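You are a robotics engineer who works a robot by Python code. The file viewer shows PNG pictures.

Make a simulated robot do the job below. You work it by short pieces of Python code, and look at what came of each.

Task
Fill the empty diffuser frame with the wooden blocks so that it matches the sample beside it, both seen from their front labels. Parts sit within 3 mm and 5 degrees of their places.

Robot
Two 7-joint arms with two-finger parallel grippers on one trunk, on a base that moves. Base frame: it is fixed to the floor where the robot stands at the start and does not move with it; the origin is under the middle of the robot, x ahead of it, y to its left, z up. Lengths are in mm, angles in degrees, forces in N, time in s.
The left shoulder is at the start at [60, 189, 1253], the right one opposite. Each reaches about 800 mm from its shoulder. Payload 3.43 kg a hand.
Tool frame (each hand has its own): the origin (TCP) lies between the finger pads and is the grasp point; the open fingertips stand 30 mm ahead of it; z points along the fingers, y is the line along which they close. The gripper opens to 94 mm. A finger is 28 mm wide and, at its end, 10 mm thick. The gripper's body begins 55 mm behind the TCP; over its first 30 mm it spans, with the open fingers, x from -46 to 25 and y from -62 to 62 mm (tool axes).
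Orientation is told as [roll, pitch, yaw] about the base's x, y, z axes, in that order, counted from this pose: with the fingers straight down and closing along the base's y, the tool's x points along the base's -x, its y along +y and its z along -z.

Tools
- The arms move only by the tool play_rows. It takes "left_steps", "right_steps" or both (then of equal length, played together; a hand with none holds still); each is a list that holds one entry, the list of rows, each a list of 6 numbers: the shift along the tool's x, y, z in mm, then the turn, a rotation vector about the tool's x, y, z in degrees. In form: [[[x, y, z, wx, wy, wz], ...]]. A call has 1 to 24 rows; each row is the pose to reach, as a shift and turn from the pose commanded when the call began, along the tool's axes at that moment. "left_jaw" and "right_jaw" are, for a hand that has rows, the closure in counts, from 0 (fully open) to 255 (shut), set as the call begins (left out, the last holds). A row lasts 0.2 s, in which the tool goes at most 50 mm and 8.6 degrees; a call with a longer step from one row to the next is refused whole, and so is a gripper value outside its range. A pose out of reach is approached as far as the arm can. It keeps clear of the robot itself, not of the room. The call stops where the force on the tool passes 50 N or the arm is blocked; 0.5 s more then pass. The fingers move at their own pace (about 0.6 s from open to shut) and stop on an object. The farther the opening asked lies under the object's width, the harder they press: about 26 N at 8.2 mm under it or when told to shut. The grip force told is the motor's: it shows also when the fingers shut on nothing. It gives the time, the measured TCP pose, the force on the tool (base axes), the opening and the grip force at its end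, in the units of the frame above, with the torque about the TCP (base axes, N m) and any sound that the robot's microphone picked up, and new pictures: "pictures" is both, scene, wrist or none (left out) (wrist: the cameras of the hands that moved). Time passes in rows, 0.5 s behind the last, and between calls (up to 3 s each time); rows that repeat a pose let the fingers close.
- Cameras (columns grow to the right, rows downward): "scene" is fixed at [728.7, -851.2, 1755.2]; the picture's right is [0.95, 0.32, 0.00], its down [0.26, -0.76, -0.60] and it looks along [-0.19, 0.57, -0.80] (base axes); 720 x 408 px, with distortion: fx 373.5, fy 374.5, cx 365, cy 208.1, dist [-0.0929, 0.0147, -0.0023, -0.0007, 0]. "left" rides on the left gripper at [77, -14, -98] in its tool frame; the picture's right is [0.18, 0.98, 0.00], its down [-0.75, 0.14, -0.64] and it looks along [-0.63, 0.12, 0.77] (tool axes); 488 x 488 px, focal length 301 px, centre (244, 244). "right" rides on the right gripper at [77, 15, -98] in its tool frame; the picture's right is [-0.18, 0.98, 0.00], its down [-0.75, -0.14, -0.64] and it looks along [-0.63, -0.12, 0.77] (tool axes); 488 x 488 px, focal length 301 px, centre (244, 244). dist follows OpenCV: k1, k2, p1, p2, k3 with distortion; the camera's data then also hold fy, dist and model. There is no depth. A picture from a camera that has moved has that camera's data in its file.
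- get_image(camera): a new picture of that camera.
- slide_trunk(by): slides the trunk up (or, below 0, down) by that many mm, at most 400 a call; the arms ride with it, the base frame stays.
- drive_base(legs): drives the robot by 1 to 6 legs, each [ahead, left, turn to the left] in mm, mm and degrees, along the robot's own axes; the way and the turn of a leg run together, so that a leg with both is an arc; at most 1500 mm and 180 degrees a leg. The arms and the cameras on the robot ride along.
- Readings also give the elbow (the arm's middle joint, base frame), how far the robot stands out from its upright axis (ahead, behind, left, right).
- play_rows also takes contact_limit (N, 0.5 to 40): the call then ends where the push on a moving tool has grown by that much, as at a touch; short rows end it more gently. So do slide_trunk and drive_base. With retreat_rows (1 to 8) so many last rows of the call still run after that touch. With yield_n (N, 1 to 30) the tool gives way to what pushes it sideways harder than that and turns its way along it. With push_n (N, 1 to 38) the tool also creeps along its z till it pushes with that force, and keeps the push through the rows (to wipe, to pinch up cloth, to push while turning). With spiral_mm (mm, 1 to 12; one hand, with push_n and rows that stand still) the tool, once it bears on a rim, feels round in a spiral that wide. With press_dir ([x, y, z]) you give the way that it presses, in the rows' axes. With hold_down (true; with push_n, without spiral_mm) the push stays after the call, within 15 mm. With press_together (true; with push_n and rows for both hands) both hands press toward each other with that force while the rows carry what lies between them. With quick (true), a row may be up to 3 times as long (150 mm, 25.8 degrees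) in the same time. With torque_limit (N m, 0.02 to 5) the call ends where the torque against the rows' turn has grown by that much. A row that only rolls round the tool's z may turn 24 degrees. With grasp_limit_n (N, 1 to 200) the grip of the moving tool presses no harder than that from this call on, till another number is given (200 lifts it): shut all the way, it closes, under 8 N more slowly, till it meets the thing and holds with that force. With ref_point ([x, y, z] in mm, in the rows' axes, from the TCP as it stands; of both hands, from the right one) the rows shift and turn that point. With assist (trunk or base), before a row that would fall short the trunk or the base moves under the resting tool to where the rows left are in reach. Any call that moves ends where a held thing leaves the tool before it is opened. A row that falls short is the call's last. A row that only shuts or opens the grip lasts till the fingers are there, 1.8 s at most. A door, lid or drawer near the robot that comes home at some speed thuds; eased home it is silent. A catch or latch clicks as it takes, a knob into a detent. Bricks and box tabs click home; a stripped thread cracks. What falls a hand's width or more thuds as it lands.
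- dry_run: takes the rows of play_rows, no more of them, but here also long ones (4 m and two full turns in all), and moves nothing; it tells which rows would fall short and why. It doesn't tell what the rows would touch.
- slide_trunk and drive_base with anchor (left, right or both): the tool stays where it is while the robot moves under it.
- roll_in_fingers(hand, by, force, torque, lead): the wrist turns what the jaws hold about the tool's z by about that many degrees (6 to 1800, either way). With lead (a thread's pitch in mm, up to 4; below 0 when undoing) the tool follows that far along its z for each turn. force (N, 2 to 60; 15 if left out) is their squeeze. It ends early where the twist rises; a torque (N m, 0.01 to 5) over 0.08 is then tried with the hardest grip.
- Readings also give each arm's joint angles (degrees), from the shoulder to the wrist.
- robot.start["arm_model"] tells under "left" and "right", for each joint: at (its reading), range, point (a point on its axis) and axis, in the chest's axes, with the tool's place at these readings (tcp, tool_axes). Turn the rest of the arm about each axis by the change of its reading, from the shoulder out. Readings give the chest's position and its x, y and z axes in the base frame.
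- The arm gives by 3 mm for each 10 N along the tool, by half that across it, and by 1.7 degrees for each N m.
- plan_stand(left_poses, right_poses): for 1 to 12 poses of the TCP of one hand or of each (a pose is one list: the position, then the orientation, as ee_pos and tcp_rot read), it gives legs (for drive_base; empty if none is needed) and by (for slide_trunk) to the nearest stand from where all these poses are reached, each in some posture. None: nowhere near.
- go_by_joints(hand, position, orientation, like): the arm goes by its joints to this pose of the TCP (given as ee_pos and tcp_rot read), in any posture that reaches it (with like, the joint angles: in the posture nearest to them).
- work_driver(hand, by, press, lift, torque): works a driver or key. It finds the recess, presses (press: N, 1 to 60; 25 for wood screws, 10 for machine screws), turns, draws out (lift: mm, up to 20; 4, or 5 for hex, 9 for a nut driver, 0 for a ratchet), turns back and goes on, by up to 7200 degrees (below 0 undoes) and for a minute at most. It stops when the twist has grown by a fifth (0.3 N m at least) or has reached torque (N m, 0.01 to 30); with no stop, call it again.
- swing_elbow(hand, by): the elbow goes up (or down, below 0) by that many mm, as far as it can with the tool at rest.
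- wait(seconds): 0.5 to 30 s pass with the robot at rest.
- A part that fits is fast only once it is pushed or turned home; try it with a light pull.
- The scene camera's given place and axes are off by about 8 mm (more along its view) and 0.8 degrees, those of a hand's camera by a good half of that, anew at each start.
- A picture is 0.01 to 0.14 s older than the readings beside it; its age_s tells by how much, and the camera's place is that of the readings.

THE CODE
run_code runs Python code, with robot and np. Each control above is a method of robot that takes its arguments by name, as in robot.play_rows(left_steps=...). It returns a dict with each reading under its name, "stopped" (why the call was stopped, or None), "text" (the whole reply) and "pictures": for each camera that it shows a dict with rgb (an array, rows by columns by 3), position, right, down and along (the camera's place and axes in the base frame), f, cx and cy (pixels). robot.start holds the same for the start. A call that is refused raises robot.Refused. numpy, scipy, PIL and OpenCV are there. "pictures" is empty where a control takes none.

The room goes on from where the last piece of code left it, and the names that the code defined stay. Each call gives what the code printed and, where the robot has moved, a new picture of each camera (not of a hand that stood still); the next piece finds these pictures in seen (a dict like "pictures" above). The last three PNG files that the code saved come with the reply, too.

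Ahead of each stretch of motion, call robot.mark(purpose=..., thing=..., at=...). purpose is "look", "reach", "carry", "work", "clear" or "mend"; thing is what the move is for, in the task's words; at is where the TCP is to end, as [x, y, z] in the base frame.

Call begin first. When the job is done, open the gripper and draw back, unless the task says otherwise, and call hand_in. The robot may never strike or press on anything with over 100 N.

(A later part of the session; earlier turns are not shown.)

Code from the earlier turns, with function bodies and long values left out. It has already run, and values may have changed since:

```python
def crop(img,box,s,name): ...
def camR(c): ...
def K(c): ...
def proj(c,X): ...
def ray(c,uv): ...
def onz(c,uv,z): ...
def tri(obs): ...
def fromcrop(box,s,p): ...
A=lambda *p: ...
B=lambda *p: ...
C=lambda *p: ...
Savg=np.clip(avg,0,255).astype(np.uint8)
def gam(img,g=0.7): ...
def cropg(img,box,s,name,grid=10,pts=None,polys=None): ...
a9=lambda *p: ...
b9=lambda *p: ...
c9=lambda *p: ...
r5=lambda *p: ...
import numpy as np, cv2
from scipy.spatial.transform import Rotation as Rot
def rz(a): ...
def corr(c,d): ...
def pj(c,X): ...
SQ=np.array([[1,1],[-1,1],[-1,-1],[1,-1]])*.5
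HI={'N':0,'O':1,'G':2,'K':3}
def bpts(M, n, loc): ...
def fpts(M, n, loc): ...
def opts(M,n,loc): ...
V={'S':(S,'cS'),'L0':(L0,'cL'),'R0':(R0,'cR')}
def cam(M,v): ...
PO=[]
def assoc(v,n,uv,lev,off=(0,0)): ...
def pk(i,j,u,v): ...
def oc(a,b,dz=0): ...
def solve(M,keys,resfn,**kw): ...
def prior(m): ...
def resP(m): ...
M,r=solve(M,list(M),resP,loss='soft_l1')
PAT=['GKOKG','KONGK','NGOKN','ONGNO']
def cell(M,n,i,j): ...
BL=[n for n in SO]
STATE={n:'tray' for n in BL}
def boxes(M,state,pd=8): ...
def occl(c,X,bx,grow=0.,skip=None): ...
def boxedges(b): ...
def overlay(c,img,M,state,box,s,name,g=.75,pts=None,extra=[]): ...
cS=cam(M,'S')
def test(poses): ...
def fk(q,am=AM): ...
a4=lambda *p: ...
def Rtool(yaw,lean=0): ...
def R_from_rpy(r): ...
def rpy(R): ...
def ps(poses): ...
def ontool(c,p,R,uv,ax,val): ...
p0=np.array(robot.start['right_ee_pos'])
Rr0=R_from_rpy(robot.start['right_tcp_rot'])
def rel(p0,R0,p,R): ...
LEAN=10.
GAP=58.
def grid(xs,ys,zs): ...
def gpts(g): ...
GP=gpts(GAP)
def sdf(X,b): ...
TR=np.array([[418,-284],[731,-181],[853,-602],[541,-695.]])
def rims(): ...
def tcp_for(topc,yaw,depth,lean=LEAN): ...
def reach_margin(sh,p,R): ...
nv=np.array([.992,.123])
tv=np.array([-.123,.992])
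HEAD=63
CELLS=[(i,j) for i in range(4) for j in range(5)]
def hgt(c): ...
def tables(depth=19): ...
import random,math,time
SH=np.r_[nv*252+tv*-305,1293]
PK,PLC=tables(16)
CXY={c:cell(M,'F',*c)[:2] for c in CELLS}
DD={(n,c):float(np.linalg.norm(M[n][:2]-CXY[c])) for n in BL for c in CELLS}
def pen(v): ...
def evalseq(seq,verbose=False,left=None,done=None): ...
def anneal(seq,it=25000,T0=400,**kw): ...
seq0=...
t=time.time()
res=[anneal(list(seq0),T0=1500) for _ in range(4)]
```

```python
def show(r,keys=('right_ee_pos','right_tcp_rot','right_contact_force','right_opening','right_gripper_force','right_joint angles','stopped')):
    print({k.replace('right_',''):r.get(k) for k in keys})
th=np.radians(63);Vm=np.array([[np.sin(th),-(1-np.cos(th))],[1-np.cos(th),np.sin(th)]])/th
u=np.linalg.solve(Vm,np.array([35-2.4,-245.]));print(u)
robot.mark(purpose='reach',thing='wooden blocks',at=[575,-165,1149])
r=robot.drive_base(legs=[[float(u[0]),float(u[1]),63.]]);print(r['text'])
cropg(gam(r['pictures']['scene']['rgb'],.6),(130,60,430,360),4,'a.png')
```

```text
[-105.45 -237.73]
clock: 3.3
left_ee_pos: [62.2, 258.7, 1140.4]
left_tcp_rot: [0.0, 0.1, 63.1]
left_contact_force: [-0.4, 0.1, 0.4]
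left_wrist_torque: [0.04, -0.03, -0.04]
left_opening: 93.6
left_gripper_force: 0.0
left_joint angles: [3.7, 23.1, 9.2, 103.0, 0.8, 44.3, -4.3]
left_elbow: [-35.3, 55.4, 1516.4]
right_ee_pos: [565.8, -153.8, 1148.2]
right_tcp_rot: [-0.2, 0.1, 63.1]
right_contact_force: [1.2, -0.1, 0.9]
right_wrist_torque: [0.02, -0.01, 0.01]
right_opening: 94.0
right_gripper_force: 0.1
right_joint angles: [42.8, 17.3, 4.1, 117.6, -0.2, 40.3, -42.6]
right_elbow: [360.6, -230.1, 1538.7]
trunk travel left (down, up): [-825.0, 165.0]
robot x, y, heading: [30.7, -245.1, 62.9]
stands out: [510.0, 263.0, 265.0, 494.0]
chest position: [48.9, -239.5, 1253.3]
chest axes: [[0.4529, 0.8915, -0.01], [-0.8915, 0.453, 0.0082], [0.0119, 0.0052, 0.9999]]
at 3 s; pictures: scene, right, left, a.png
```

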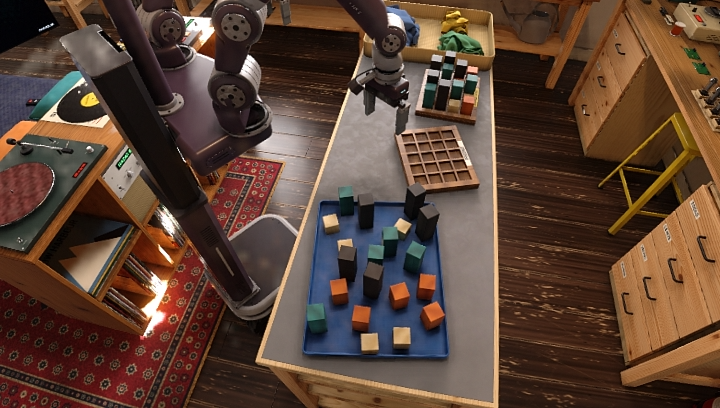

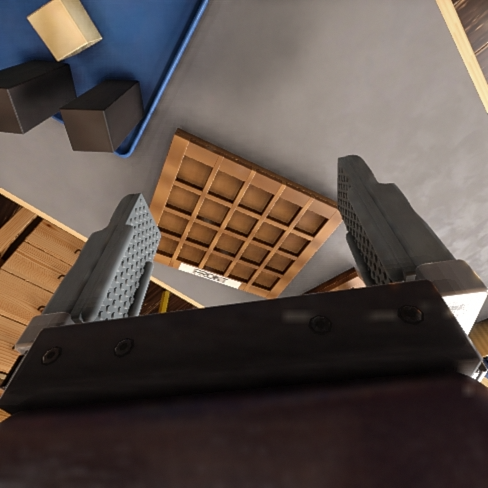

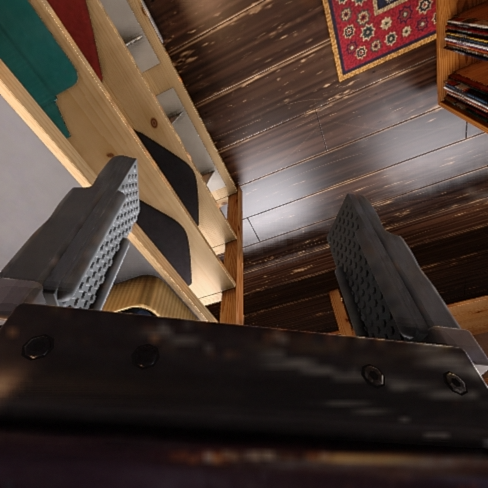

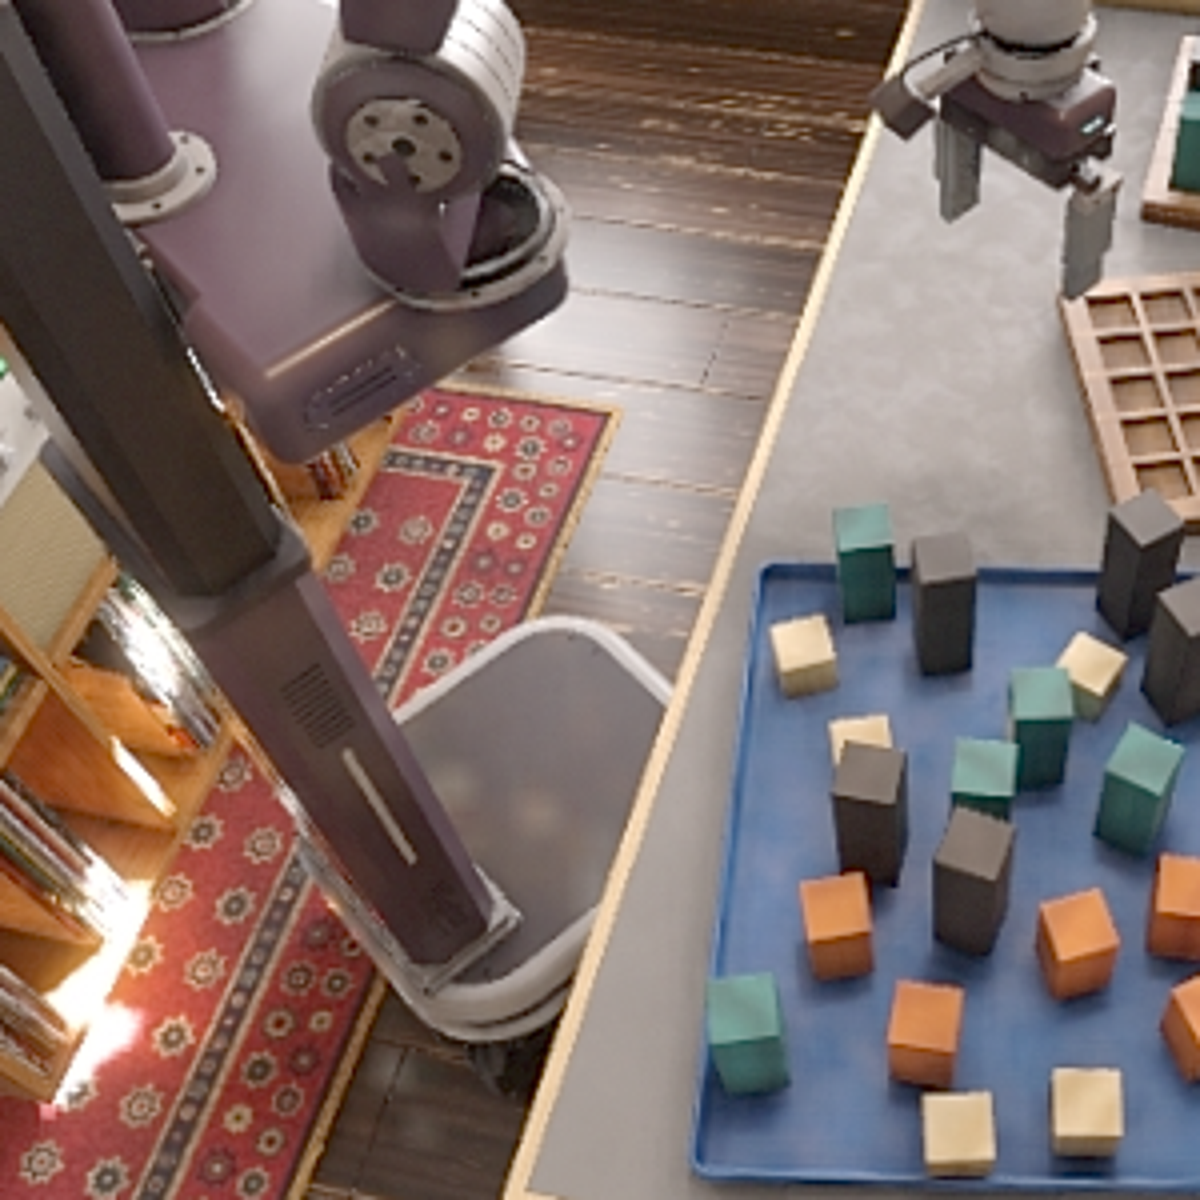

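```python
b4=lambda *p: fromcrop((130,60),4,p)
bc=np.array([30.7,-245.1]);Rb=rz(62.9)[:2,:2]
for z in (200,230):
    X=onz(cS,[b4(*p) for p in [(400,705),(480,645),(530,620),(565,614),(600,622),(635,652),(672,690)]],z)[:,:2];print(z,((X-bc)@Rb).round(0).tolist())
L1=corr(seen['left'],M['cL']);X=onz(L1,[(228,194),(240,188),(143,0)],0);print(X,X[:,:2]@nv)
X=onz(L1,[(237,190),(137,0)],100);print(X,X[:,:2]@nv)
from scipy import ndimage as ndi
R1=seen['right'];V['R1']=(R1,'cR')
def polymask(polys,shape=(488,488),grow=3):
    m=np.zeros(shape,np.uint8)
    for p in polys: cv2.fillPoly(m,[np.array(p,np.int32)],1)
    m=cv2.dilate(m,np.ones((2*grow+1,2*grow+1),np.uint8));m[:4]=1;m[-4:]=1;m[:,:4]=1;m[:,-4:]=1;return m>0
BODY=[(0,385),(30,326),(430,279),(488,380),(488,488),(0,488)]
MOPEN=polymask([BODY,[(15,345),(25,318),(92,233),(105,228),(125,195),(141,192),(162,236),(153,262),(138,320)],[(337,157),(358,154),(378,182),(393,182),(452,258),(488,290),(488,380),(368,290),(346,240),(336,200)]])
MASK={'R0':MOPEN,'R1':MOPEN,'L0':polymask([[(0,330),(20,303),(465,347),(488,372),(488,488),(0,488)],[(0,272),(72,187),(90,186),(112,157),(138,156),(139,215),(128,245),(101,310),(0,330)],[(347,194),(364,194),(388,230),(401,233),(462,328),(488,332),(488,380),(362,338),(327,237)]])}
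VST={'R0':dict(STATE),'R1':dict(STATE),'L0':dict(STATE),'S':dict(STATE)}
IMG={'S':Savg}
def objedges(n):
    E=[]
    if n in('F','SM'):
        for k in range(4): E.append((oc(*(SQ[k]*2)),oc(*(SQ[(k+1)%4]*2))))
        if n=='F':
            for c in CELLS:
                for k in range(4): E.append((pk(*c,*(SQ[k]*2)),pk(*c,*(SQ[(k+1)%4]*2))))
    else:
        for k in range(4):
            a,b=SQ[k],SQ[(k+1)%4];E+=[(np.r_[a,1],np.r_[b,1]),(np.r_[a,0],np.r_[b,0]),(np.r_[a,0],np.r_[a,1])]
    return E
def search(img,uv,nrm,rad,thr):
    s=np.arange(-rad-1,rad+1.01,.25);tg=np.array([-nrm[1],nrm[0]])
    pr=0
    for o in(-1.5,0,1.5):
        q=uv[:,None,:]+s[None,:,None]*nrm+o*tg
        pr=pr+np.stack([ndi.map_coordinates(img[...,k],[q[...,1],q[...,0]],order=1,mode='nearest') for k in range(3)],-1)/3
    g=np.linalg.norm(ndi.gaussian_filter1d(pr,2.,axis=1,order=1)*4,axis=2)[:,4:-4];s=s[4:-4]
    k=(g*np.exp(-.5*(s/(rad*1.2))**2)).argmax(1);out=np.full(len(uv),np.nan)
    for i,kk in enumerate(k):
        while 0<kk<len(s)-1 and max(g[i,kk-1],g[i,kk+1])>g[i,kk]: kk+=1 if g[i,kk+1]>g[i,kk-1] else -1
        if 0<kk<len(s)-1 and g[i,kk]>thr:
            a,b,c=g[i,kk-1:kk+2];out[i]=s[kk]+.25*.5*(a-c)/(a-2*b+c-1e-9)
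    return out
def measure(M,v,objs,rad=3,thr=3.5,step=6):
    c=cam(M,v);img=IMG.get(v,V[v][0]['rgb']).astype(float);bx=boxes(M,VST[v]);mask=MASK.get(v);out={}
    H,W=img.shape[:2]
    for n in objs:
        rows=[]
        for a,b in objedges(n):
            X=opts(M,n,np.array([a,b]))
            if ((X-c['position'])@c['along']).min()<30: continue
            u=pj(c,X);Ln=np.linalg.norm(u[1]-u[0])
            if Ln<7 or Ln>900: continue
            m=int(np.clip(Ln/step,2,14 if np.abs(a[4:6]).sum()>0 else 6));t=(np.arange(m)+.5)/m*.8+.1
            loc=a+(b-a)*t[:,None];X=opts(M,n,loc);uv=pj(c,X);d=(u[1]-u[0])/Ln;nr=np.array([-d[1],d[0]])
            ok=(uv[:,0]>5)&(uv[:,0]<W-6)&(uv[:,1]>5)&(uv[:,1]<H-6)
            if not ok.any(): continue
            ok&=~occl(c,X,bx,1.5,skip=n)
            if mask is not None: ok&=~mask[np.clip(uv[:,1].round().astype(int),0,H-1),np.clip(uv[:,0].round().astype(int),0,W-1)]
            if not ok.any(): continue
            o=search(img,uv[ok],nr,rad,thr)
            for l,p,oo in zip(loc[ok],uv[ok],o):
                if np.isfinite(oo): rows.append((l,p+oo*nr,nr))
        if rows: out[n]=tuple(np.array(x) for x in zip(*rows))
    return out
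overlay(cam(M,'R1'),R1['rgb'],M,STATE,(0,0,380,320),4,'a.png')
```

```text
200 [[-17.0, 227.0], [105.0, 231.0], [173.0, 218.0], [210.0, 194.0], [235.0, 152.0], [238.0, 85.0], [236.0, 9.0]]
230 [[-21.0, 205.0], [99.0, 209.0], [165.0, 196.0], [202.0, 172.0], [226.0, 132.0], [229.0, 66.0], [227.0, -9.0]]
[[312.33 848.37   0.  ]
 [249.21 833.91   0.  ]
 [352.02 101.05   0.  ]] [414.18 349.79 361.63]
[[247.43 786.82 100.  ]
 [343.77 102.69 100.  ]] [342.23 353.65]
at 3 s; pictures: a.png
```

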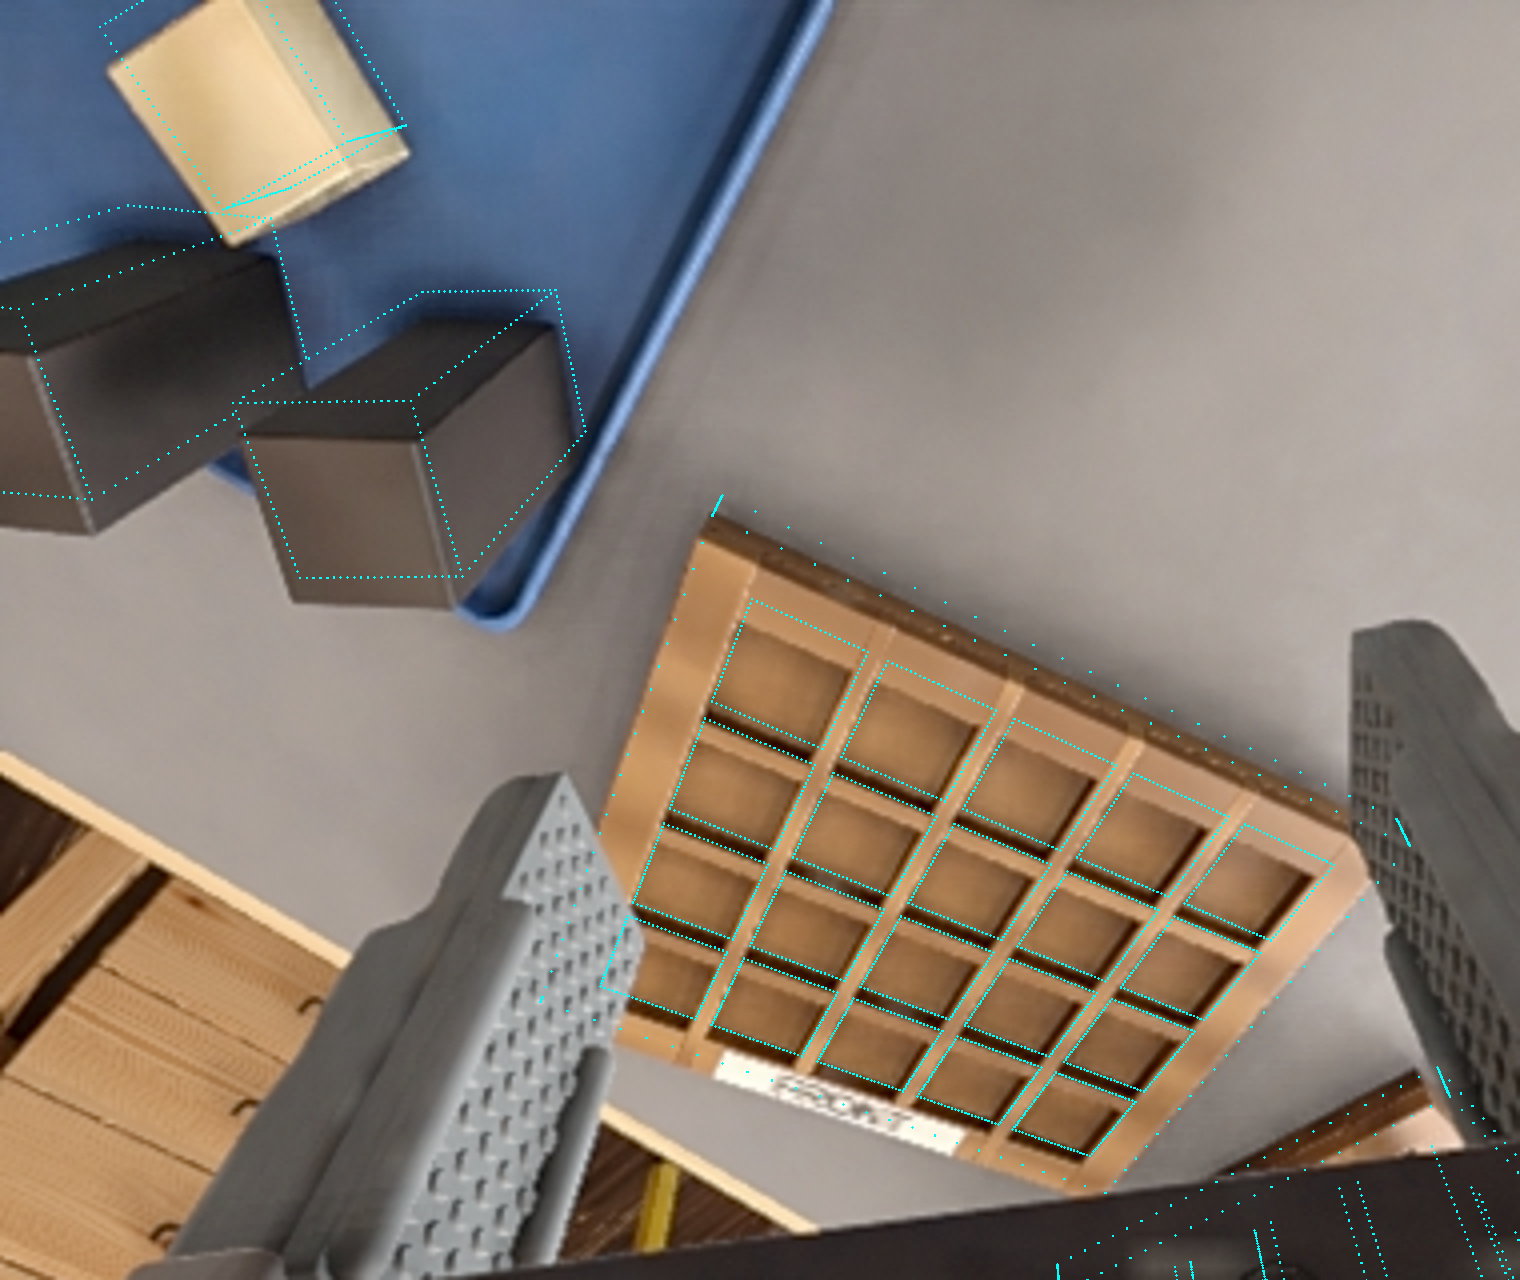

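```python
d4=lambda *p: fromcrop((0,0),4,p)
for n,t,b in [('K2',[(243,435),(417,440),(455,609),(293,602)],[(554,325),(428,320)]),('K3',[(32,354),(92,535)],[(275,257)]),('N2',[(107,70),(230,246),(347,178)],[(410,153)])]:
    for p in t: assoc('R1',n,d4(*p),1,(0,8))
    for p in b: assoc('R1',n,d4(*p),0,(0,8))
for l,p in [(oc(-1,-1),(699,540)),(pk(0,0,-1,-1),(740,622)),(pk(0,4,-1,1),(1316,877)),(pk(3,4,1,1),(1083,1163)),(pk(3,1,1,-1),(707,1036))]: PO.append(('R1','F',l,d4(*p)))
KEYS=[k for k in M]
M,r=solve(M,KEYS,resP,loss='soft_l1')
for k in KEYS[:9]: print(k,M[k])
for o,e in zip(PO,r.fun[:-18].reshape(-1,2)*.6):
    if np.abs(e).max()>1.2: print(o[:3],e)
EO={}
def resE(m,EO_,pri=True):
    out=[]
    for v,d in EO_.items():
        c=cam(m,v)
        if 'p'+v in m: c=corr(c,m['p'+v]);out.append(m['p'+v]/[.3,.3,.3,.08,.08,.08])
        for n,(loc,uv,nr) in d.items():
            key=n+'@'+v
            out.append(((pj(c,opts(m,n,loc))-uv)*nr).sum(1)/(.5 if v!='S' else .6))
    if pri: out.append(prior(m))
    return np.concatenate(out)
for rad in (2.5,1.5):
    for v in ('S','L0','R0','R1'): EO[v]=measure(M,v,BL+['F','SM'],rad)
    M,r=solve(M,KEYS,lambda m:resE(m,EO),loss='cauchy',max_nfev=15)
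    print(len(r.fun),np.median(np.abs(r.fun))*.5)
for k in KEYS: print(k,M[k])
overlay(cam(M,'R1'),R1['rgb'],M,STATE,(0,0,380,320),4,'a.png',pts=np.vstack([x[1] for x in EO['R1'].values()]))
```

```text
w [36.88]
z0 [869.21]
H [ 37.67  63.25  86.94 110.58]
cS [ 7.95 12.26  4.58  0.72 -0.72 -0.64]
cL [ 1.41  0.31  1.44 -0.24 -0.35 -0.06]
cR [ 6.54  0.74 -2.89  0.13  0.01 -0.14]
F [697.71   1.62  26.07]
SM [683.14 338.68   3.99]
fd [ 45.69  38.5  886.78 106.79 130.24]
('R0', 'N1', array([-0.5,  0.5,  1. ])) [0.21 1.99]
1271 0.11697410285819713
1249 0.10505440193313031
w [37.32]
z0 [868.2]
H [ 39.    64.2   90.33 112.96]
cS [11.17 10.87  0.19  0.78 -0.61 -0.48]
cL [-0.09 -0.96  2.78  0.07 -0.38 -0.15]
cR [ 2.99  3.07 -3.11  0.03 -0.42 -0.18]
F [698.11   1.43  26.25]
SM [684.75 336.82   3.86]
fd [ 45.69  38.55 889.37 106.78 130.3 ]
G1 [ 498.91 -274.44   26.76]
K1 [ 563.85 -298.34   28.18]
K2 [ 681.86 -224.21  -40.19]
K3 [ 729.22 -283.76  -43.03]
N1 [ 478.76 -344.05   34.88]
N2 [ 668.55 -298.72  -14.28]
G2 [ 649.82 -362.45   21.53]
N3 [ 543.59 -405.38   27.33]
K4 [ 571.62 -462.39    7.86]
G3 [ 631.33 -425.56   12.23]
G4 [ 722.68 -389.86  -11.7 ]
K5 [ 643.89 -486.38   -1.45]
O1 [ 571.74 -528.21   29.36]
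O2 [ 711.73 -493.97   33.78]
O3 [ 768.52 -450.47    7.58]
O4 [ 798.92 -518.44   42.86]
O5 [ 643.45 -575.05   11.02]
G5 [ 548.97 -611.24   29.09]
N4 [ 678.75 -621.81   20.77]
N5 [ 744.15 -585.97   17.89]
at 3 s; pictures: a.png
```

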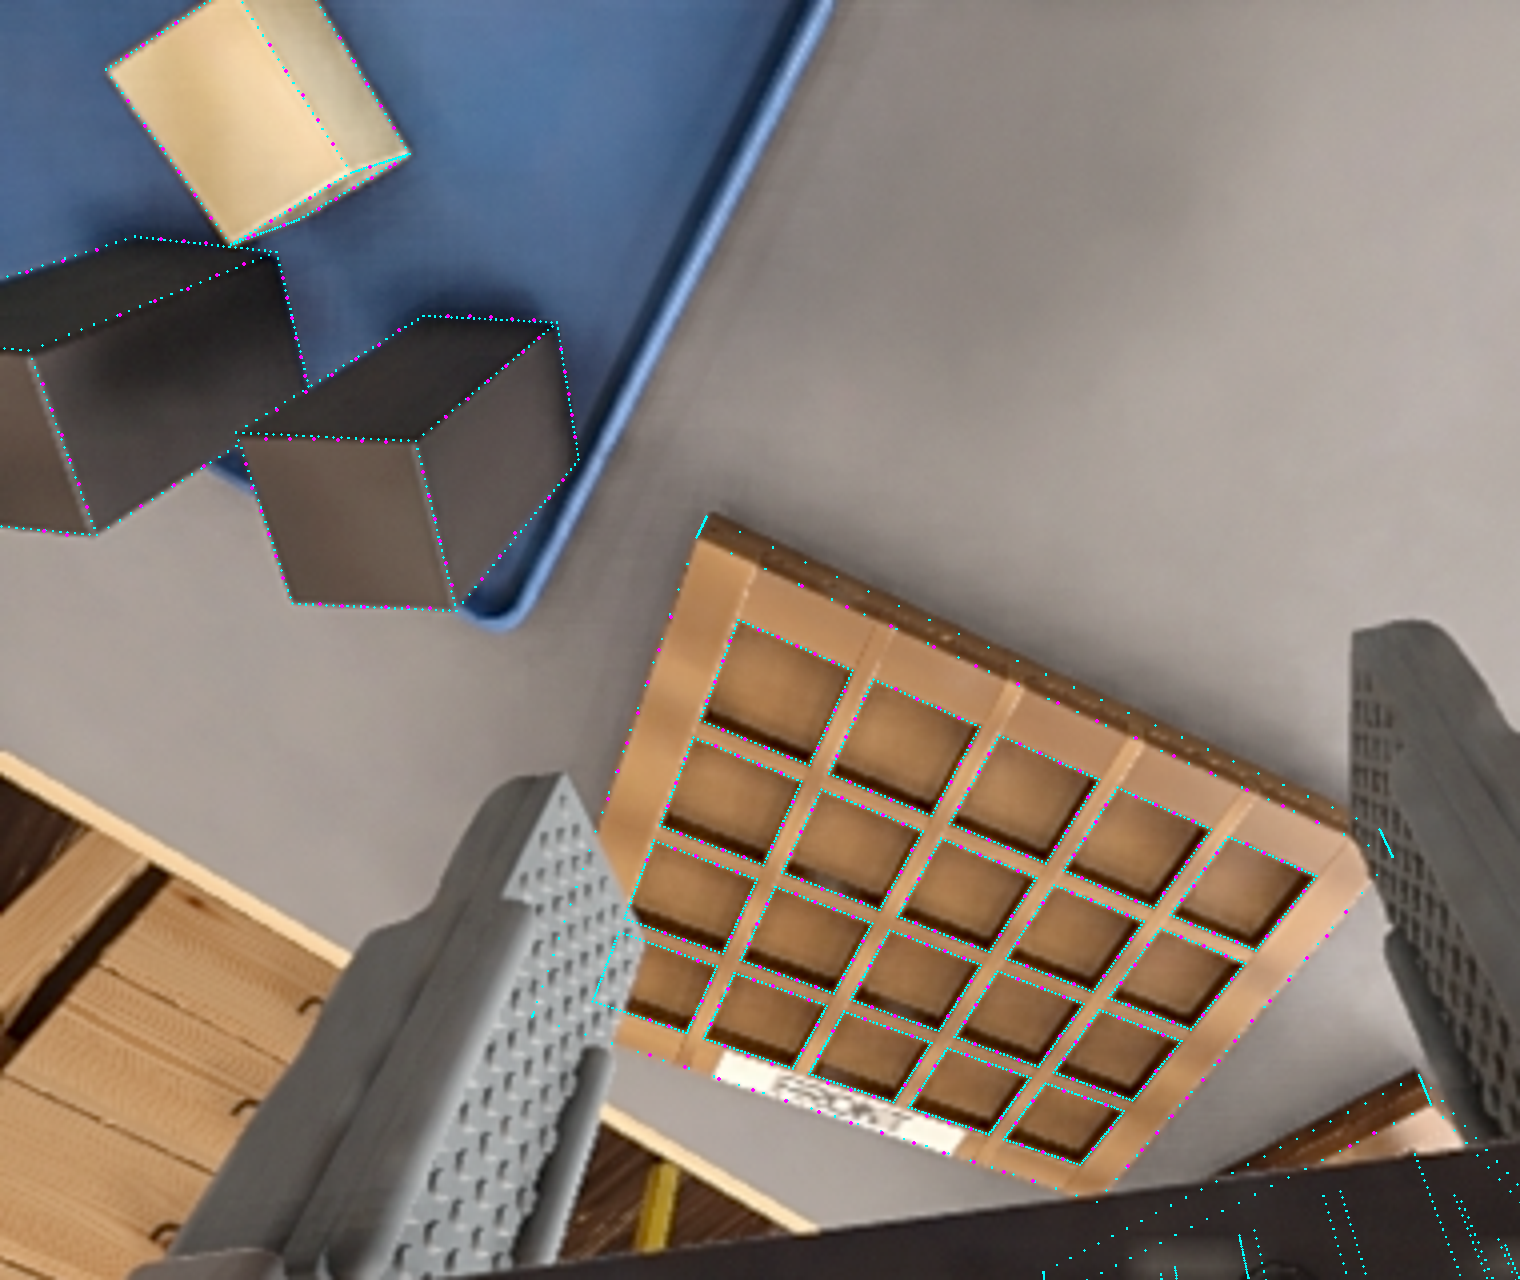

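```python
d=(66*nv+2*tv)@Rb;print(d)
robot.mark(purpose='reach',thing='wooden blocks',at=[631,-144,1149])
r=robot.drive_base(legs=[[float(d[0]),float(d[1]),0.]]);print(r['text'])
last=r
```

```text
[ 38.71 -53.46]
clock: 6.8
left_ee_pos: [105.9, 264.7, 1140.8]
left_tcp_rot: [0.0, 0.1, 62.9]
left_contact_force: [-0.3, -0.2, 0.7]
left_wrist_torque: [0.01, 0.02, -0.04]
left_opening: 93.6
left_gripper_force: 0.1
left_joint angles: [3.6, 23.0, 9.2, 103.1, 0.8, 44.3, -4.2]
left_elbow: [0.2, 64.6, 1517.1]
right_ee_pos: [607.3, -147.6, 1147.5]
right_tcp_rot: [-0.1, 0.1, 63.0]
right_contact_force: [-0.1, 0.4, 0.4]
right_wrist_torque: [0.02, 0.0, -0.02]
right_opening: 94.0
right_gripper_force: 0.0
right_joint angles: [42.9, 17.3, 4.1, 117.6, -0.2, 40.2, -42.7]
right_elbow: [399.3, -225.2, 1537.3]
trunk travel left (down, up): [-825.0, 165.0]
robot x, y, heading: [75.5, -238.9, 63.3]
stands out: [509.0, 248.0, 264.0, 495.0]
chest position: [90.8, -232.8, 1254.1]
chest axes: [[0.4532, 0.8914, -0.0096], [-0.8913, 0.4533, 0.0088], [0.0122, 0.0045, 0.9999]]
stops so far: 1
stopped in leg 1: the robot was blocked (the scanner: something stands in the base's way); the commanded pose is now the measured one
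at 7 s; pictures: scene, right, left
```

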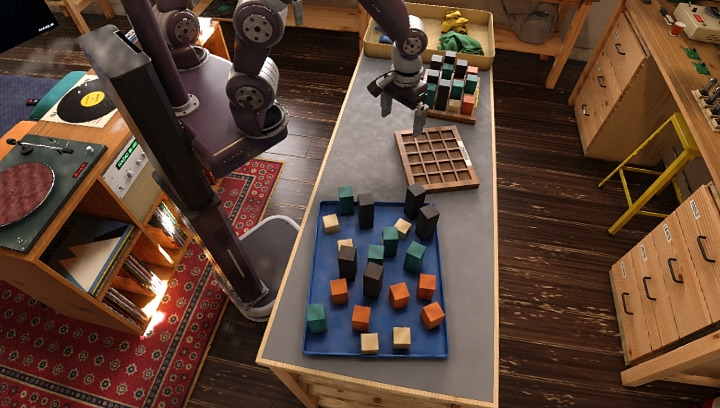

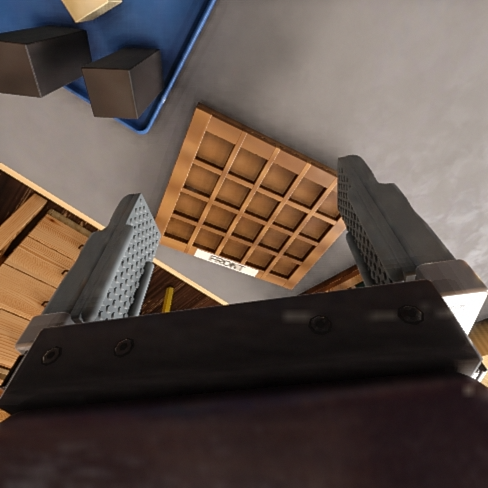

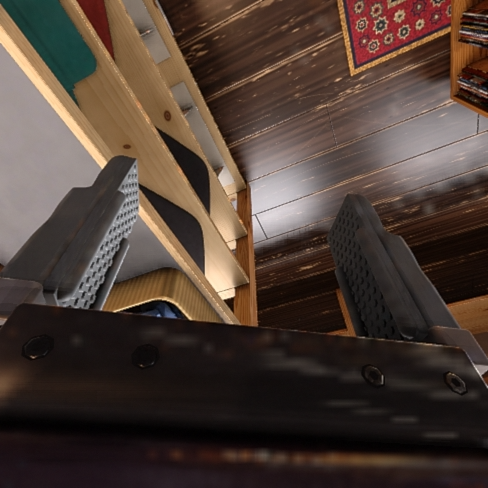

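```python
def addview(v,pic,mask,objs,state=None,rads=(3,1.5)):
    V[v]=(pic,'cR');MASK[v]=mask;VST[v]=dict(state or STATE);EO[v]=measure(M,v,objs,rads[0])
addview('R2',seen['right'],MOPEN,BL+['F'])
M,r=solve(M,KEYS,lambda m:resE(m,EO),loss='cauchy',max_nfev=15)
EO['R2']=measure(M,'R2',BL+['F'],1.5)
M,r=solve(M,KEYS,lambda m:resE(m,EO),loss='cauchy',max_nfev=15);print(np.median(np.abs(r.fun))*.5)
for k in KEYS[:9]: print(k,M[k])
def pose(r): return np.array(r['right_ee_pos'],float),R_from_rpy(r['right_tcp_rot'])
p0,Rr0=pose(last)
def dry(poses):
    return robot.dry_run(right_steps=[[rel(p0,Rr0,p,R) for p,R in poses]])['text']
def pl_pose(c,dz=0,yaw=None,depth=16):
    return tcp_for([*cell(M,'F',*c)[:2],M['fd'][2]-8+hgt(PAT[c[0]][c[1]])+dz],M['F'][2] if yaw is None else yaw,depth)
def pk_pose(n,yaw,dz=0,depth=16):
    yaw=M[n][2]+90*np.round((yaw-M[n][2])/90)
    return tcp_for([*M[n][:2],M['z0'][0]+hgt(n[0])+dz],yaw,depth)
print(dry([pl_pose((3,4),dz) for dz in (0,60,100,130,160)]+[pl_pose((3,3),dz) for dz in (160,130,0)]+[pl_pose((3,0),dz) for dz in (0,130)]+[pl_pose((3,2),dz) for dz in (130,0)]+[pl_pose((2,3),dz) for dz in (0,130)]))
print(dry([pk_pose(n,y,dz) for n,y in [('O3',10),('O4',-47),('N5',-72),('N4',-70),('G5',26),('N3',27),('N1',35),('G1',26)] for dz in (130,0,130)]))
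```

```text
0.11627025663116837
w [38.02]
z0 [852.36]
H [ 40.05  65.52  92.07 115.32]
cS [86.51  6.72  1.67  0.73  2.1   3.11]
cL [ 20.21 -19.55  -1.97   0.11  -3.28   3.3 ]
cR [ 5.43 17.31 19.24  0.02 -3.18  3.21]
F [697.7   40.21  30.75]
SM [657.35 379.62   8.37]
fd [ 46.58  39.3  874.84 108.87 132.64]
right hand would fall short: row 4, 5, 6, 11 (row 4: joint 6 at its end (1 is at the shoulder); short by 28.0 mm and 0.0 degrees; another posture of the arm reaches the last pose; with assist the robot looks for a place from which the rows are in reach)
right hand would fall short: row 6 (row 6: joint 6 at its end (1 is at the shoulder); short by 12.0 mm and 0.0 degrees; another posture of the arm reaches the last pose; with assist the robot looks for a place from which the rows are in reach)
at 7 s; pictures: scene
```

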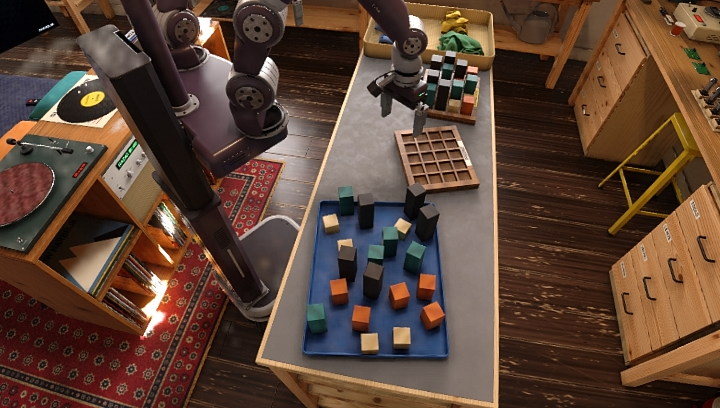

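```python
SIG={'cS':[6,6,8,.6,.6,.6],'cL':[3,3,3,.35,.35,.35],'cR':[3,3,3,.35,.35,.35],'tilt':[.15,.15]}
PSIG=np.array([.4,.4,.4,.08,.08,.08])
def cam(M,v):
    c=corr(V[v][0],M[V[v][1]])
    return corr(c,M['p'+v]) if 'p'+v in M else c
def vres(m,v,d):
    c=cam(m,v);X=np.vstack([opts(m,n,o[0]) for n,o in d.items()])
    uv=np.vstack([o[1] for o in d.values()]);nr=np.vstack([o[2] for o in d.values()])
    return ((pj(c,X)-uv)*nr).sum(1)
def gn(M,EO_,free,it=4,sig=.7,cs=.35,verbose=False):
    M={k:np.array(x,float) for k,x in M.items()}
    for v in EO_:
        if v!='S' and 'p'+v not in M: M['p'+v]=np.zeros(6)
    keys=list(free)+['p'+v for v in EO_ if v!='S'];off={};N=0
    for k in keys: off[k]=N;N+=len(M[k])
    M0={k:M[k].copy() for k in keys}
    for _ in range(it):
        Hh=np.zeros((N,N));g=np.zeros(N);stats={}
        for v,d in EO_.items():
            if not d: continue
            r0=vres(M,v,d);J=np.zeros((len(r0),N));own=np.concatenate([[n]*len(o[0]) for n,o in d.items()])
            for k in ['w','z0','H','fd',V[v][1],'p'+v]:
                if k in off:
                    for i in range(len(M[k])):
                        m=dict(M);m[k]=M[k].copy();m[k][i]+=.01;J[:,off[k]+i]=(vres(m,v,d)-r0)/.01
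            ob=[n for n in d if n in off]
            for i in range(3 if ob else 0):
                m=dict(M)
                for n in ob: m[n]=M[n].copy();m[n][i]+=.01
                dd=(vres(m,v,d)-r0)/.01
                for n in ob: J[own==n,off[n]+i]=dd[own==n]
            w=1/(1+(r0/cs)**2)/sig**2;Hh+=J.T@(J*w[:,None]);g+=J.T@(w*r0);stats[v]=(len(r0),round(float(np.median(np.abs(r0))),2))
        for k in keys:
            sl=slice(off[k],off[k]+len(M[k]))
            if k in SIG: s=np.array(SIG[k]);mu=0
            elif k[0]=='p': s=PSIG;mu=0
            else: s=np.full(len(M[k]),30.);mu=M0[k]
            Hh[sl,sl]+=np.diag(1/s**2);g[sl]+=(M[k]-mu)/s**2
        dx=-np.linalg.solve(Hh,g)
        for k in keys: M[k]=M[k]+dx[off[k]:off[k]+len(M[k])]
    sd=np.sqrt(np.diag(np.linalg.inv(Hh)));SD={k:sd[off[k]:off[k]+len(M[k])] for k in keys}
    if verbose: print(stats)
    return M,SD
for k in('cS','cL','cR'): M[k]=np.zeros(6)
M,r=solve(M,KEYS,resP);
M,SD=gn(M,EO,KEYS,it=6,cs=1.5)
for v in EO: EO[v]=measure(M,v,BL+['F','SM'],1.5)
M,SD=gn(M,EO,KEYS,it=6,verbose=True)
for k in M: print(k,M[k],SD[k])
```

```text
{'S': (510, 0.11), 'L0': (129, 0.1), 'R0': (172, 0.12), 'R1': (420, 0.1), 'R2': (429, 0.09)}
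w [37.34] [0.2]
z0 [867.56] [2.83]
H [ 39.14  64.14  90.17 113.  ] [0.56 0.77 0.9  0.7 ]
cS [ 8.84  9.24 -0.04  0.85 -0.67 -0.45] [3.38 3.15 4.76 0.12 0.16 0.18]
cL [ 1.39 -1.74  1.77  0.01 -0.35 -0.15] [1.94 1.96 1.92 0.19 0.19 0.16]
cR [ 3.6   1.58 -3.85  0.   -0.38 -0.23] [1.61 1.72 1.84 0.09 0.14 0.15]
F [696.74   2.2   26.28] [2.17 1.64 0.18]
SM [683.41 338.06   3.89] [2.49 2.65 0.31]
fd [ 45.77  38.61 888.79 106.94 130.41] [0.23 0.21 2.8  0.55 0.66]
G1 [ 497.25 -273.78   26.8 ] [1.68 1.83 2.38]
K1 [ 562.28 -297.75   28.41] [1.79 1.65 2.2 ]
K2 [ 680.77 -223.77  -40.19] [2.08 1.65 0.38]
K3 [ 728.09 -283.29  -43.18] [2.32 1.89 0.42]
N1 [ 477.16 -343.49   34.75] [1.54 1.6  1.35]
N2 [ 667.24 -298.37  -14.39] [2.1  1.8  0.55]
G2 [ 648.13 -362.04   21.5 ] [2.19 1.96 1.38]
N3 [ 541.84 -404.88   27.2 ] [1.86 1.89 1.28]
K4 [ 569.94 -461.89    7.75] [2.01 2.14 0.98]
G3 [ 629.72 -425.09   12.23] [2.18 2.12 1.23]
G4 [ 721.28 -388.97  -11.73] [2.45 2.37 2.35]
K5 [ 642.27 -485.92   -1.66] [2.29 2.41 2.17]
O1 [ 570.08 -527.75   29.27] [2.13 2.41 1.11]
O2 [ 710.35 -493.55   33.78] [2.54 2.59 2.66]
O3 [ 767.25 -449.96    7.95] [2.71 2.56 3.02]
O4 [ 797.67 -518.04   42.75] [2.91 2.81 2.9 ]
O5 [ 641.86 -574.67   11.  ] [2.45 2.74 1.58]
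G5 [ 547.28 -610.85   28.41] [2.27 2.74 2.17]
N4 [ 677.2  -621.69   20.97] [2.67 2.99 3.81]
N5 [ 742.68 -585.96   17.99] [2.87 2.97 4.31]
pL0 [ 0.02 -0.03  0.03  0.   -0.02 -0.01] [0.4  0.4  0.4  0.08 0.08 0.08]
pR0 [ 0.01 -0.02  0.07 -0.    0.01  0.01] [0.4  0.39 0.39 0.07 0.07 0.07]
pR1 [ 0.29  0.48  0.31  0.09 -0.12  0.05] [0.35 0.34 0.3  0.06 0.06 0.06]
pR2 [-0.24 -0.43 -0.45 -0.08  0.09 -0.08] [0.35 0.34 0.3  0.06 0.06 0.06]
at 7 s; pictures: none, as the robot has not moved
```

```python
PSIG=np.array([.5,.5,.5,.12,.12,.12])
M,SD=gn(M,EO,KEYS,it=3)
for c,dzs in [((3,4),(0,60,100,130)),((3,3),(0,100,130,160)),((3,0),(0,100,130,160)),((3,2),(0,100,130)),((2,3),(0,100,130))]:
    print(c,dry([pl_pose(c,dz) for dz in dzs])[:130])
for n,y in [('O3',10),('O4',-47),('N5',-72),('N5',18),('N4',-70),('G5',26),('G5',-64),('N3',27),('N1',35),('G1',26)]:
    print(n,y,dry([pk_pose(n,y,dz) for dz in (130,60,0,100,130)])[:130])
TR=onz(cam(M,'S'),[(320,202),(434,202),(448,358),(303,355)],882)[:,:2]
SH=np.array([289.3,-279.9,1253])
for c in [(3,4),(3,3),(3,0)]: print(c,[round(reach_margin(SH,*pl_pose(c,dz))[0]) for dz in (0,60,100,130,160)])
print([round(reach_margin(SH,*pk_pose('O4',-47,dz))[0]) for dz in (0,60,100,130,160)])
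```

```text
(3, 4) every row is in reach
(3, 3) every row is in reach
(3, 0) every row is in reach
(3, 2) every row is in reach
(2, 3) every row is in reach
O3 10 every row is in reach
O4 -47 every row is in reach
N5 -72 every row is in reach
N5 18 every row is in reach
N4 -70 every row is in reach
G5 26 every row is in reach
G5 -64 every row is in reach
N3 27 every row is in reach
N1 35 every row is in reach
G1 26 every row is in reach
(3, 4) [33, 27, 17, 5, -8]
(3, 3) [44, 43, 35, 26, 14]
(3, 0) [58, 52, 40, 28, 14]
[53, 49, 39, 29, 16]
at 7 s; pictures: scene
```

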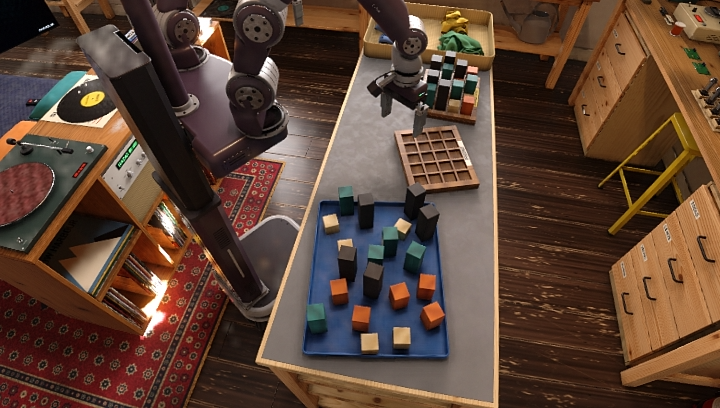

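```python
def tables(depth=16):
    tb={b[0]:b for b in boxes(M,{n:'tray' for n in BL})};PK={};PLC={}
    for n in BL:
        PK[n]=[]
        for k in range(-2,3):
            y=M[n][2]+90*k
            if not -100<y<100: continue
            p,R=pk_pose(n,y,0,depth);X=GP@R.T+p
            rm,dr=reach_margin(SH,p,R);rm2,_=reach_margin(SH,p+[0,0,110],R)
            if min(rm,rm2)<8 or HEAD-dr>125 or abs(y-dr)>100: continue
            cl={m:sdf(X,tb[m]) for m in BL if m!=n};cl={m:v for m,v in cl.items() if v<15}
            PK[n].append((y,cl,min(sdf(X,b) for b in rims()),min(rm,rm2),dr))
    fb={c:('c',cell(M,'F',*c)[:2],M['F'][2],M['w'][0]/2,M['w'][0]/2,0,M['fd'][2]-8+hgt(PAT[c[0]][c[1]])) for c in CELLS}
    for c in CELLS:
        PLC[c]=[]
        for y in (M['F'][2],M['F'][2]-90):
            p,R=pl_pose(c,0,y,depth);X=GP@R.T+p
            rm,dr=reach_margin(SH,p,R);rm2,_=reach_margin(SH,p+[0,0,100],R)
            if min(rm,rm2)<8: continue
            cl={m:sdf(X,fb[m]) for m in CELLS if m!=c};cl={m:v for m,v in cl.items() if v<15}
            PLC[c].append((y,cl,min(rm,rm2)))
    return PK,PLC
PK,PLC=tables()
TALL={c:[m for m in CELLS if m!=c and abs(m[1]-c[1])<=1 and -2<=m[0]-c[0]<=1 and HI[PAT[m[0]][m[1]]]>HI[PAT[c[0]][c[1]]]] for c in CELLS}
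ev0=evalseq
def evalseq(seq,verbose=False,left=None,done=None):
    e=ev0(seq,verbose,left,done)
    if verbose: return e
    d=set(done or [])
    for n,c in seq:
        e+=120*sum(m in d for m in TALL[c])
        if c==(3,4): e+=150*sum(PAT[m[0]][m[1]]=='K' for m in d)
        d.add(c)
    return e
t=time.time();res=[anneal(list(seq0),it=40000,T0=1200) for _ in range(5)];print([round(r[0]) for r in res],time.time()-t)
for rr in sorted(res)[:2][::-1]: SEQ=evalseq(rr[1],True);print()
```

```text
[10282, 10523, 10365, 10546, 10436] 49.51128792762756
N5 (1, 2) [-72.  26.   6.  15.] 434 582
O1 (0, 2) [-61.  26.  10.  15.] 531 504
N1 (2, 4) [35. 26. 10. 15.] 354 483
N3 (3, 3) [-63.  26.   8.  12.] 519 518
O5 (2, 2) [11. 26. 10. 15.] 656 592
O4 (3, 4) [-47.  26.  30.   7.] 537 639
G1 (1, 3) [27. 26. 13. 15.] 448 346
K5 (0, 3) [-92.  26.  11.  15.] 520 501
G2 (0, 4) [-69. -64. 106.  12.] 379 422
N4 (3, 1) [-69.  26.  11.   6.] 681 620
G4 (3, 2) [-12.  26.  70.  15.] 385 424
K3 (2, 3) [47. 26. 15. 15.] 319 340
N2 (2, 0) [76. 26. 13. 12.] 355 247
O2 (3, 0) [34. 26. 88.  7.] 427 453
O3 (1, 1) [ 8. 26. 40.  7.] 403 409
G3 (0, 0) [ 12.  26. 151.  15.] 382 318
G5 (2, 1) [28. 26. 56.  8.] 516 612
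K2 (0, 1) [-40. -64.  79.  15.] 205 158
K4 (1, 0) [  8.  26. 105.  12.] 402 399
K1 (1, 4) [28. 26. 81.  4.] 259 381

N5 (1, 2) [-72.  26.   6.  15.] 434 582
N3 (2, 4) [-63.  26.   8.  15.] 420 519
N1 (3, 3) [35. 26. 10. 12.] 483 493
O4 (3, 4) [-47.  26.  30.   7.] 595 639
G1 (0, 4) [27. 26. 13. 15.] 448 343
O1 (0, 2) [-61.  26.  10.  15.] 583 504
K5 (0, 3) [-92. -64.  11.  15.] 459 501
N4 (3, 1) [-69.  26.  11.  10.] 637 620
O2 (2, 2) [34. 26. 88. 15.] 491 507
G2 (1, 3) [-69.  26. 106.   7.] 383 398
G4 (3, 2) [-12.  26.  70.  15.] 428 424
K3 (2, 3) [47. 26. 15. 15.] 319 340
N2 (2, 0) [76. 26. 13. 12.] 355 247
O3 (3, 0) [ 8. 26. 40.  7.] 381 403
O5 (1, 1) [11. 26. 50.  7.] 548 529
G5 (0, 0) [28. 26. 56. 15.] 581 516
G3 (2, 1) [ 12.  26. 151.   8.] 318 411
K2 (1, 4) [50. 26. 79.  4.] 205 303
K1 (1, 0) [28. 26. 81. 15.] 381 259
K4 (0, 1) [  8. -64. 105.  12.] 399 402
at 7 s; pictures: none, as the robot has not moved
```

```python
from scipy.spatial.transform import Slerp
PLAN=[('N1',(3,3),35,26),('N3',(2,4),-63,26),('N5',(1,2),-72,26),('O4',(3,4),-47,26),('G1',(0,4),27,26),('O1',(0,2),-61,26),('K5',(0,3),-92,-64),('N4',(3,1),-69,26),('O2',(2,2),34,26),('G2',(1,3),-69,26),('G4',(3,2),-12,26),('K3',(2,3),47,26),('N2',(2,0),76,26),('O3',(3,0),8,26),('O5',(1,1),11,26),('G5',(0,0),28,26),('G3',(2,1),12,26),('K2',(1,4),50,26),('K1',(1,0),28,26),('K4',(0,1),8,-64)]
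_=evalseq([p[:2] for p in PLAN],True)
PD=8.
def sdfs(X,bx):  # X (..,3) -> min over boxes, per leading index
    best=np.full(X.shape[0],1e3)
    for n,xy,a,hx,hy,z1,z2 in bx:
        near=(X[:,:,2].min(1)<z2+40)&(np.linalg.norm(X[:,0,:2]-xy,axis=1)<200+max(hx,hy))
        if not near.any(): continue
        Y=X[near];q=np.abs((Y[...,:2]-xy)@rz(a)[:2,:2])-[hx,hy];q=np.concatenate([q,Y[...,2:]-z2],-1)
        d=(np.linalg.norm(np.maximum(q,0),axis=-1)+np.minimum(q.max(-1),0)).min(1);best[near]=np.minimum(best[near],d)
    return best
def curve(pa,pb,zt,a0,a1,b0,b1):
    d=pb[:2]-pa[:2];D=np.linalg.norm(d);e=np.r_[d/D,0];t=np.linspace(0,1,30)[:,None]
    A0=pa+[0,0,a0];A1=np.r_[pa[:2],zt];A2=A1+e*b0*D;B0=pb+[0,0,a1];B1=np.r_[pb[:2],zt];B2=B1-e*b1*D
    P=np.vstack([pa+(A0-pa)*t,(1-t)**2*A0+2*t*(1-t)*A1+t*t*A2,A2+(B2-A2)*t,(1-t)**2*B2+2*t*(1-t)*B1+t*t*B0,B0+(pb-B0)*t])
    s=np.r_[0,np.cumsum(np.linalg.norm(np.diff(P,axis=0),axis=1)+1e-9)]
    return P,s
def planpath(pa,Ra,pb,Rb,pts,bx,amin0=12,amin1=15,marg=18):
    D=np.linalg.norm((pb-pa)[:2]);sl=Slerp([0,1],Rot.from_matrix([Ra,Rb]))
    def rot(u):
        w=np.clip((u-.02)/.96,0,1);return sl(.7*w+.3*(3*w*w-2*w**3)).as_matrix()
    us=np.unique(np.r_[np.linspace(0,1,41),np.array([1,2,4,7,11,16,22,30])/D,1-np.array([1,2,4,7,11,16,22,30])/D].clip(0,1))
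    base=np.einsum('uij,pj->upi',rot(us),pts);base[...,:2]+=(pa[:2]+(pb-pa)[:2]*us[:,None])[:,None,:]
    ca=sdfs(base[:1]+[0,0,pa[2]],bx)[0];cb=sdfs(base[-1:]+[0,0,pb[2]],bx)[0]
    need=np.minimum(marg,np.minimum(min(ca,8)-.5+.7*us*D,min(cb,8)-.5+.7*(1-us)*D))
    lo=np.full(len(us),900.);hi=np.full(len(us),1200.)
    for _ in range(8):
        mid=(lo+hi)/2;X=base.copy();X[...,2]+=mid[:,None];ok=sdfs(X,bx)>=need;hi=np.where(ok,mid,hi);lo=np.where(ok,lo,mid)
    best=None
    for zt in np.arange(max(hi.max(),pa[2]+(amin0+25 if amin0 else -1e3),pb[2]+amin1+25),max(hi.max(),pa[2],pb[2])+90,8):
        for f0 in ((0,.25,.5,.7) if amin0 else (0,)):
          for f1 in (0,.25,.5,.7):
            a0=max(amin0,f0*(zt-pa[2]));a1=max(amin1,f1*(zt-pb[2]))
            for b0 in (.12,.25,.4,.5):
              for b1 in (.12,.25,.4,.5):
                P,s=curve(pa,pb,zt,a0,a1,b0,b1)
                if best and s[-1]>=best[1][-1]: continue
                u=np.linalg.norm(P[:,:2]-pa[:2],axis=1)/D;m=(u>.5/D)&(u<1-.5/D)
                if (P[m,2]>=np.interp(u[m],us,hi)).all(): best=(P,s,u,(zt,a0,a1,b0,b1))
    P,s,u,par=best;Ls=s[-1]
    # time law: limited step, gentle ends, turn limit
    sg=np.linspace(0,Ls,400);ug=np.interp(sg,s,u);Rg=Rot.from_matrix(rot(ug));dang=np.r_[(Rg[:-1].inv()*Rg[1:]).magnitude(),0]*57.3/(Ls/399)
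    for acc,dec in ((9,7),(12,9),(16,12),(22,16)):
        v=np.minimum(np.minimum(48,7.8/(dang+1e-6)),np.minimum(np.sqrt(2*acc*sg+9),np.sqrt(2*dec*(Ls-sg)+4)))
        tt=np.r_[0,np.cumsum(np.diff(sg)/((v[1:]+v[:-1])/2))];n=int(np.ceil(tt[-1]))
        if n<=24: break
    sk=np.interp(np.arange(1,n+1)/n*tt[-1],tt,sg);Pk=np.stack([np.interp(sk,s,P[:,i]) for i in range(3)],1);Rk=rot(np.interp(sk,s,u).clip(0,1))
    return list(zip(Pk,Rk)),dict(n=n,L=round(Ls),par=np.round(par,2).tolist(),ca=round(ca,1),cb=round(cb,1))
CMD=[*pose(last)]
LOG=[]
def play(poses,jaw=None,pics='wrist',check=True,**kw):
    global last
    rows=[rel(CMD[0],CMD[1],p,R) for p,R in poses]
    if check and len(rows)>3:
        t=robot.dry_run(right_steps=[rows[:24]])['text']
        if 'every row' not in t: raise RuntimeError(t)
    for k in range(0,len(rows),24):
        part=poses[k:k+24];rows=[rel(CMD[0],CMD[1],p,R) for p,R in part]
        a=dict(right_steps=[rows],pictures=pics,**kw)
        if jaw is not None: a['right_jaw']=int(jaw)
        last=robot.play_rows(**a);LOG.append(last)
        if last['stopped']: CMD[:]=pose(last);print('STOPPED',last['stopped']);break
        CMD[:]=[np.array(part[-1][0]),part[-1][1]]
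    return last
def err(r=None):
    p,R=pose(r or last);return np.r_[p-CMD[0],Rot.from_matrix(R@CMD[1].T).as_rotvec(degrees=True)]
def obstacles(skip=None): return [b for b in boxes(M,STATE,PD) if b[0]!=skip]+rims()
pb,Rb_=pk_pose('N1',35,55,19)
path,info=planpath(*CMD,pb,Rb_,GP,obstacles(),amin0=0,amin1=5);print(info);print(np.array([p for p,R in path]))
robot.mark(purpose='reach',thing='pale wooden block',at=pb.round().tolist())
r=play(path,jaw=98,pics='both');show(r);print(err(),r['clock'])
```

```text
N1 (3, 3) [35. 26. 10. 15.] 225 493
N3 (2, 4) [-63.  26.   8.  12.] 518 519
N5 (1, 2) [-72.  26.   6.  15.] 684 582
O4 (3, 4) [-47.  26.  30.   7.] 525 639
G1 (0, 4) [27. 26. 13. 15.] 448 343
O1 (0, 2) [-61.  26.  10.  15.] 583 504
K5 (0, 3) [-92. -64.  11.  15.] 459 501
N4 (3, 1) [-69.  26.  11.  10.] 637 620
O2 (2, 2) [34. 26. 88. 15.] 491 507
G2 (1, 3) [-69.  26. 106.   7.] 383 398
G4 (3, 2) [-12.  26.  70.  15.] 428 424
K3 (2, 3) [47. 26. 15. 15.] 319 340
N2 (2, 0) [76. 26. 13. 12.] 355 247
O3 (3, 0) [ 8. 26. 40.  7.] 381 403
O5 (1, 1) [11. 26. 50.  7.] 548 529
G5 (0, 0) [28. 26. 56. 15.] 581 516
G3 (2, 1) [ 12.  26. 151.   8.] 318 411
K2 (1, 4) [50. 26. 79.  4.] 205 303
K1 (1, 0) [28. 26. 81. 15.] 381 259
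K4 (0, 1) [  8. -64. 105.  12.] 399 402
{'n': 13, 'L': 339, 'par': [1062.08, 0.0, 5.0, 0.5, 0.5], 'ca': np.float64(1000.0), 'cb': np.float64(19.8)}
[[ 607.17 -147.8  1140.41]
 [ 605.97 -149.58 1125.11]
 [ 601.   -156.95 1103.09]
 [ 588.29 -175.83 1080.67]
 [ 567.17 -207.19 1066.4 ]
 [ 541.53 -245.27 1062.1 ]
 [ 516.94 -281.78 1058.76]
 [ 496.86 -311.6  1047.54]
 [ 483.15 -331.95 1028.51]
 [ 476.49 -341.84 1006.98]
 [ 474.33 -345.05  989.21]
 [ 473.97 -345.58  977.52]
 [ 473.97 -345.59  972.33]]
{'ee_pos': [473.6, -346.2, 970.8], 'tcp_rot': [0.2, -9.9, 34.7], 'contact_force': [-0.2, -0.3, 0.5], 'opening': 57.8, 'gripper_force': 0.0, 'joint angles': [95.5, -17.6, 82.8, 105.6, 63.1, 11.0, -129.6], 'stopped': None}
[-0.37 -0.61 -1.53  0.1   0.19 -0.01] 10.5
at 10 s; pictures: scene, right
```

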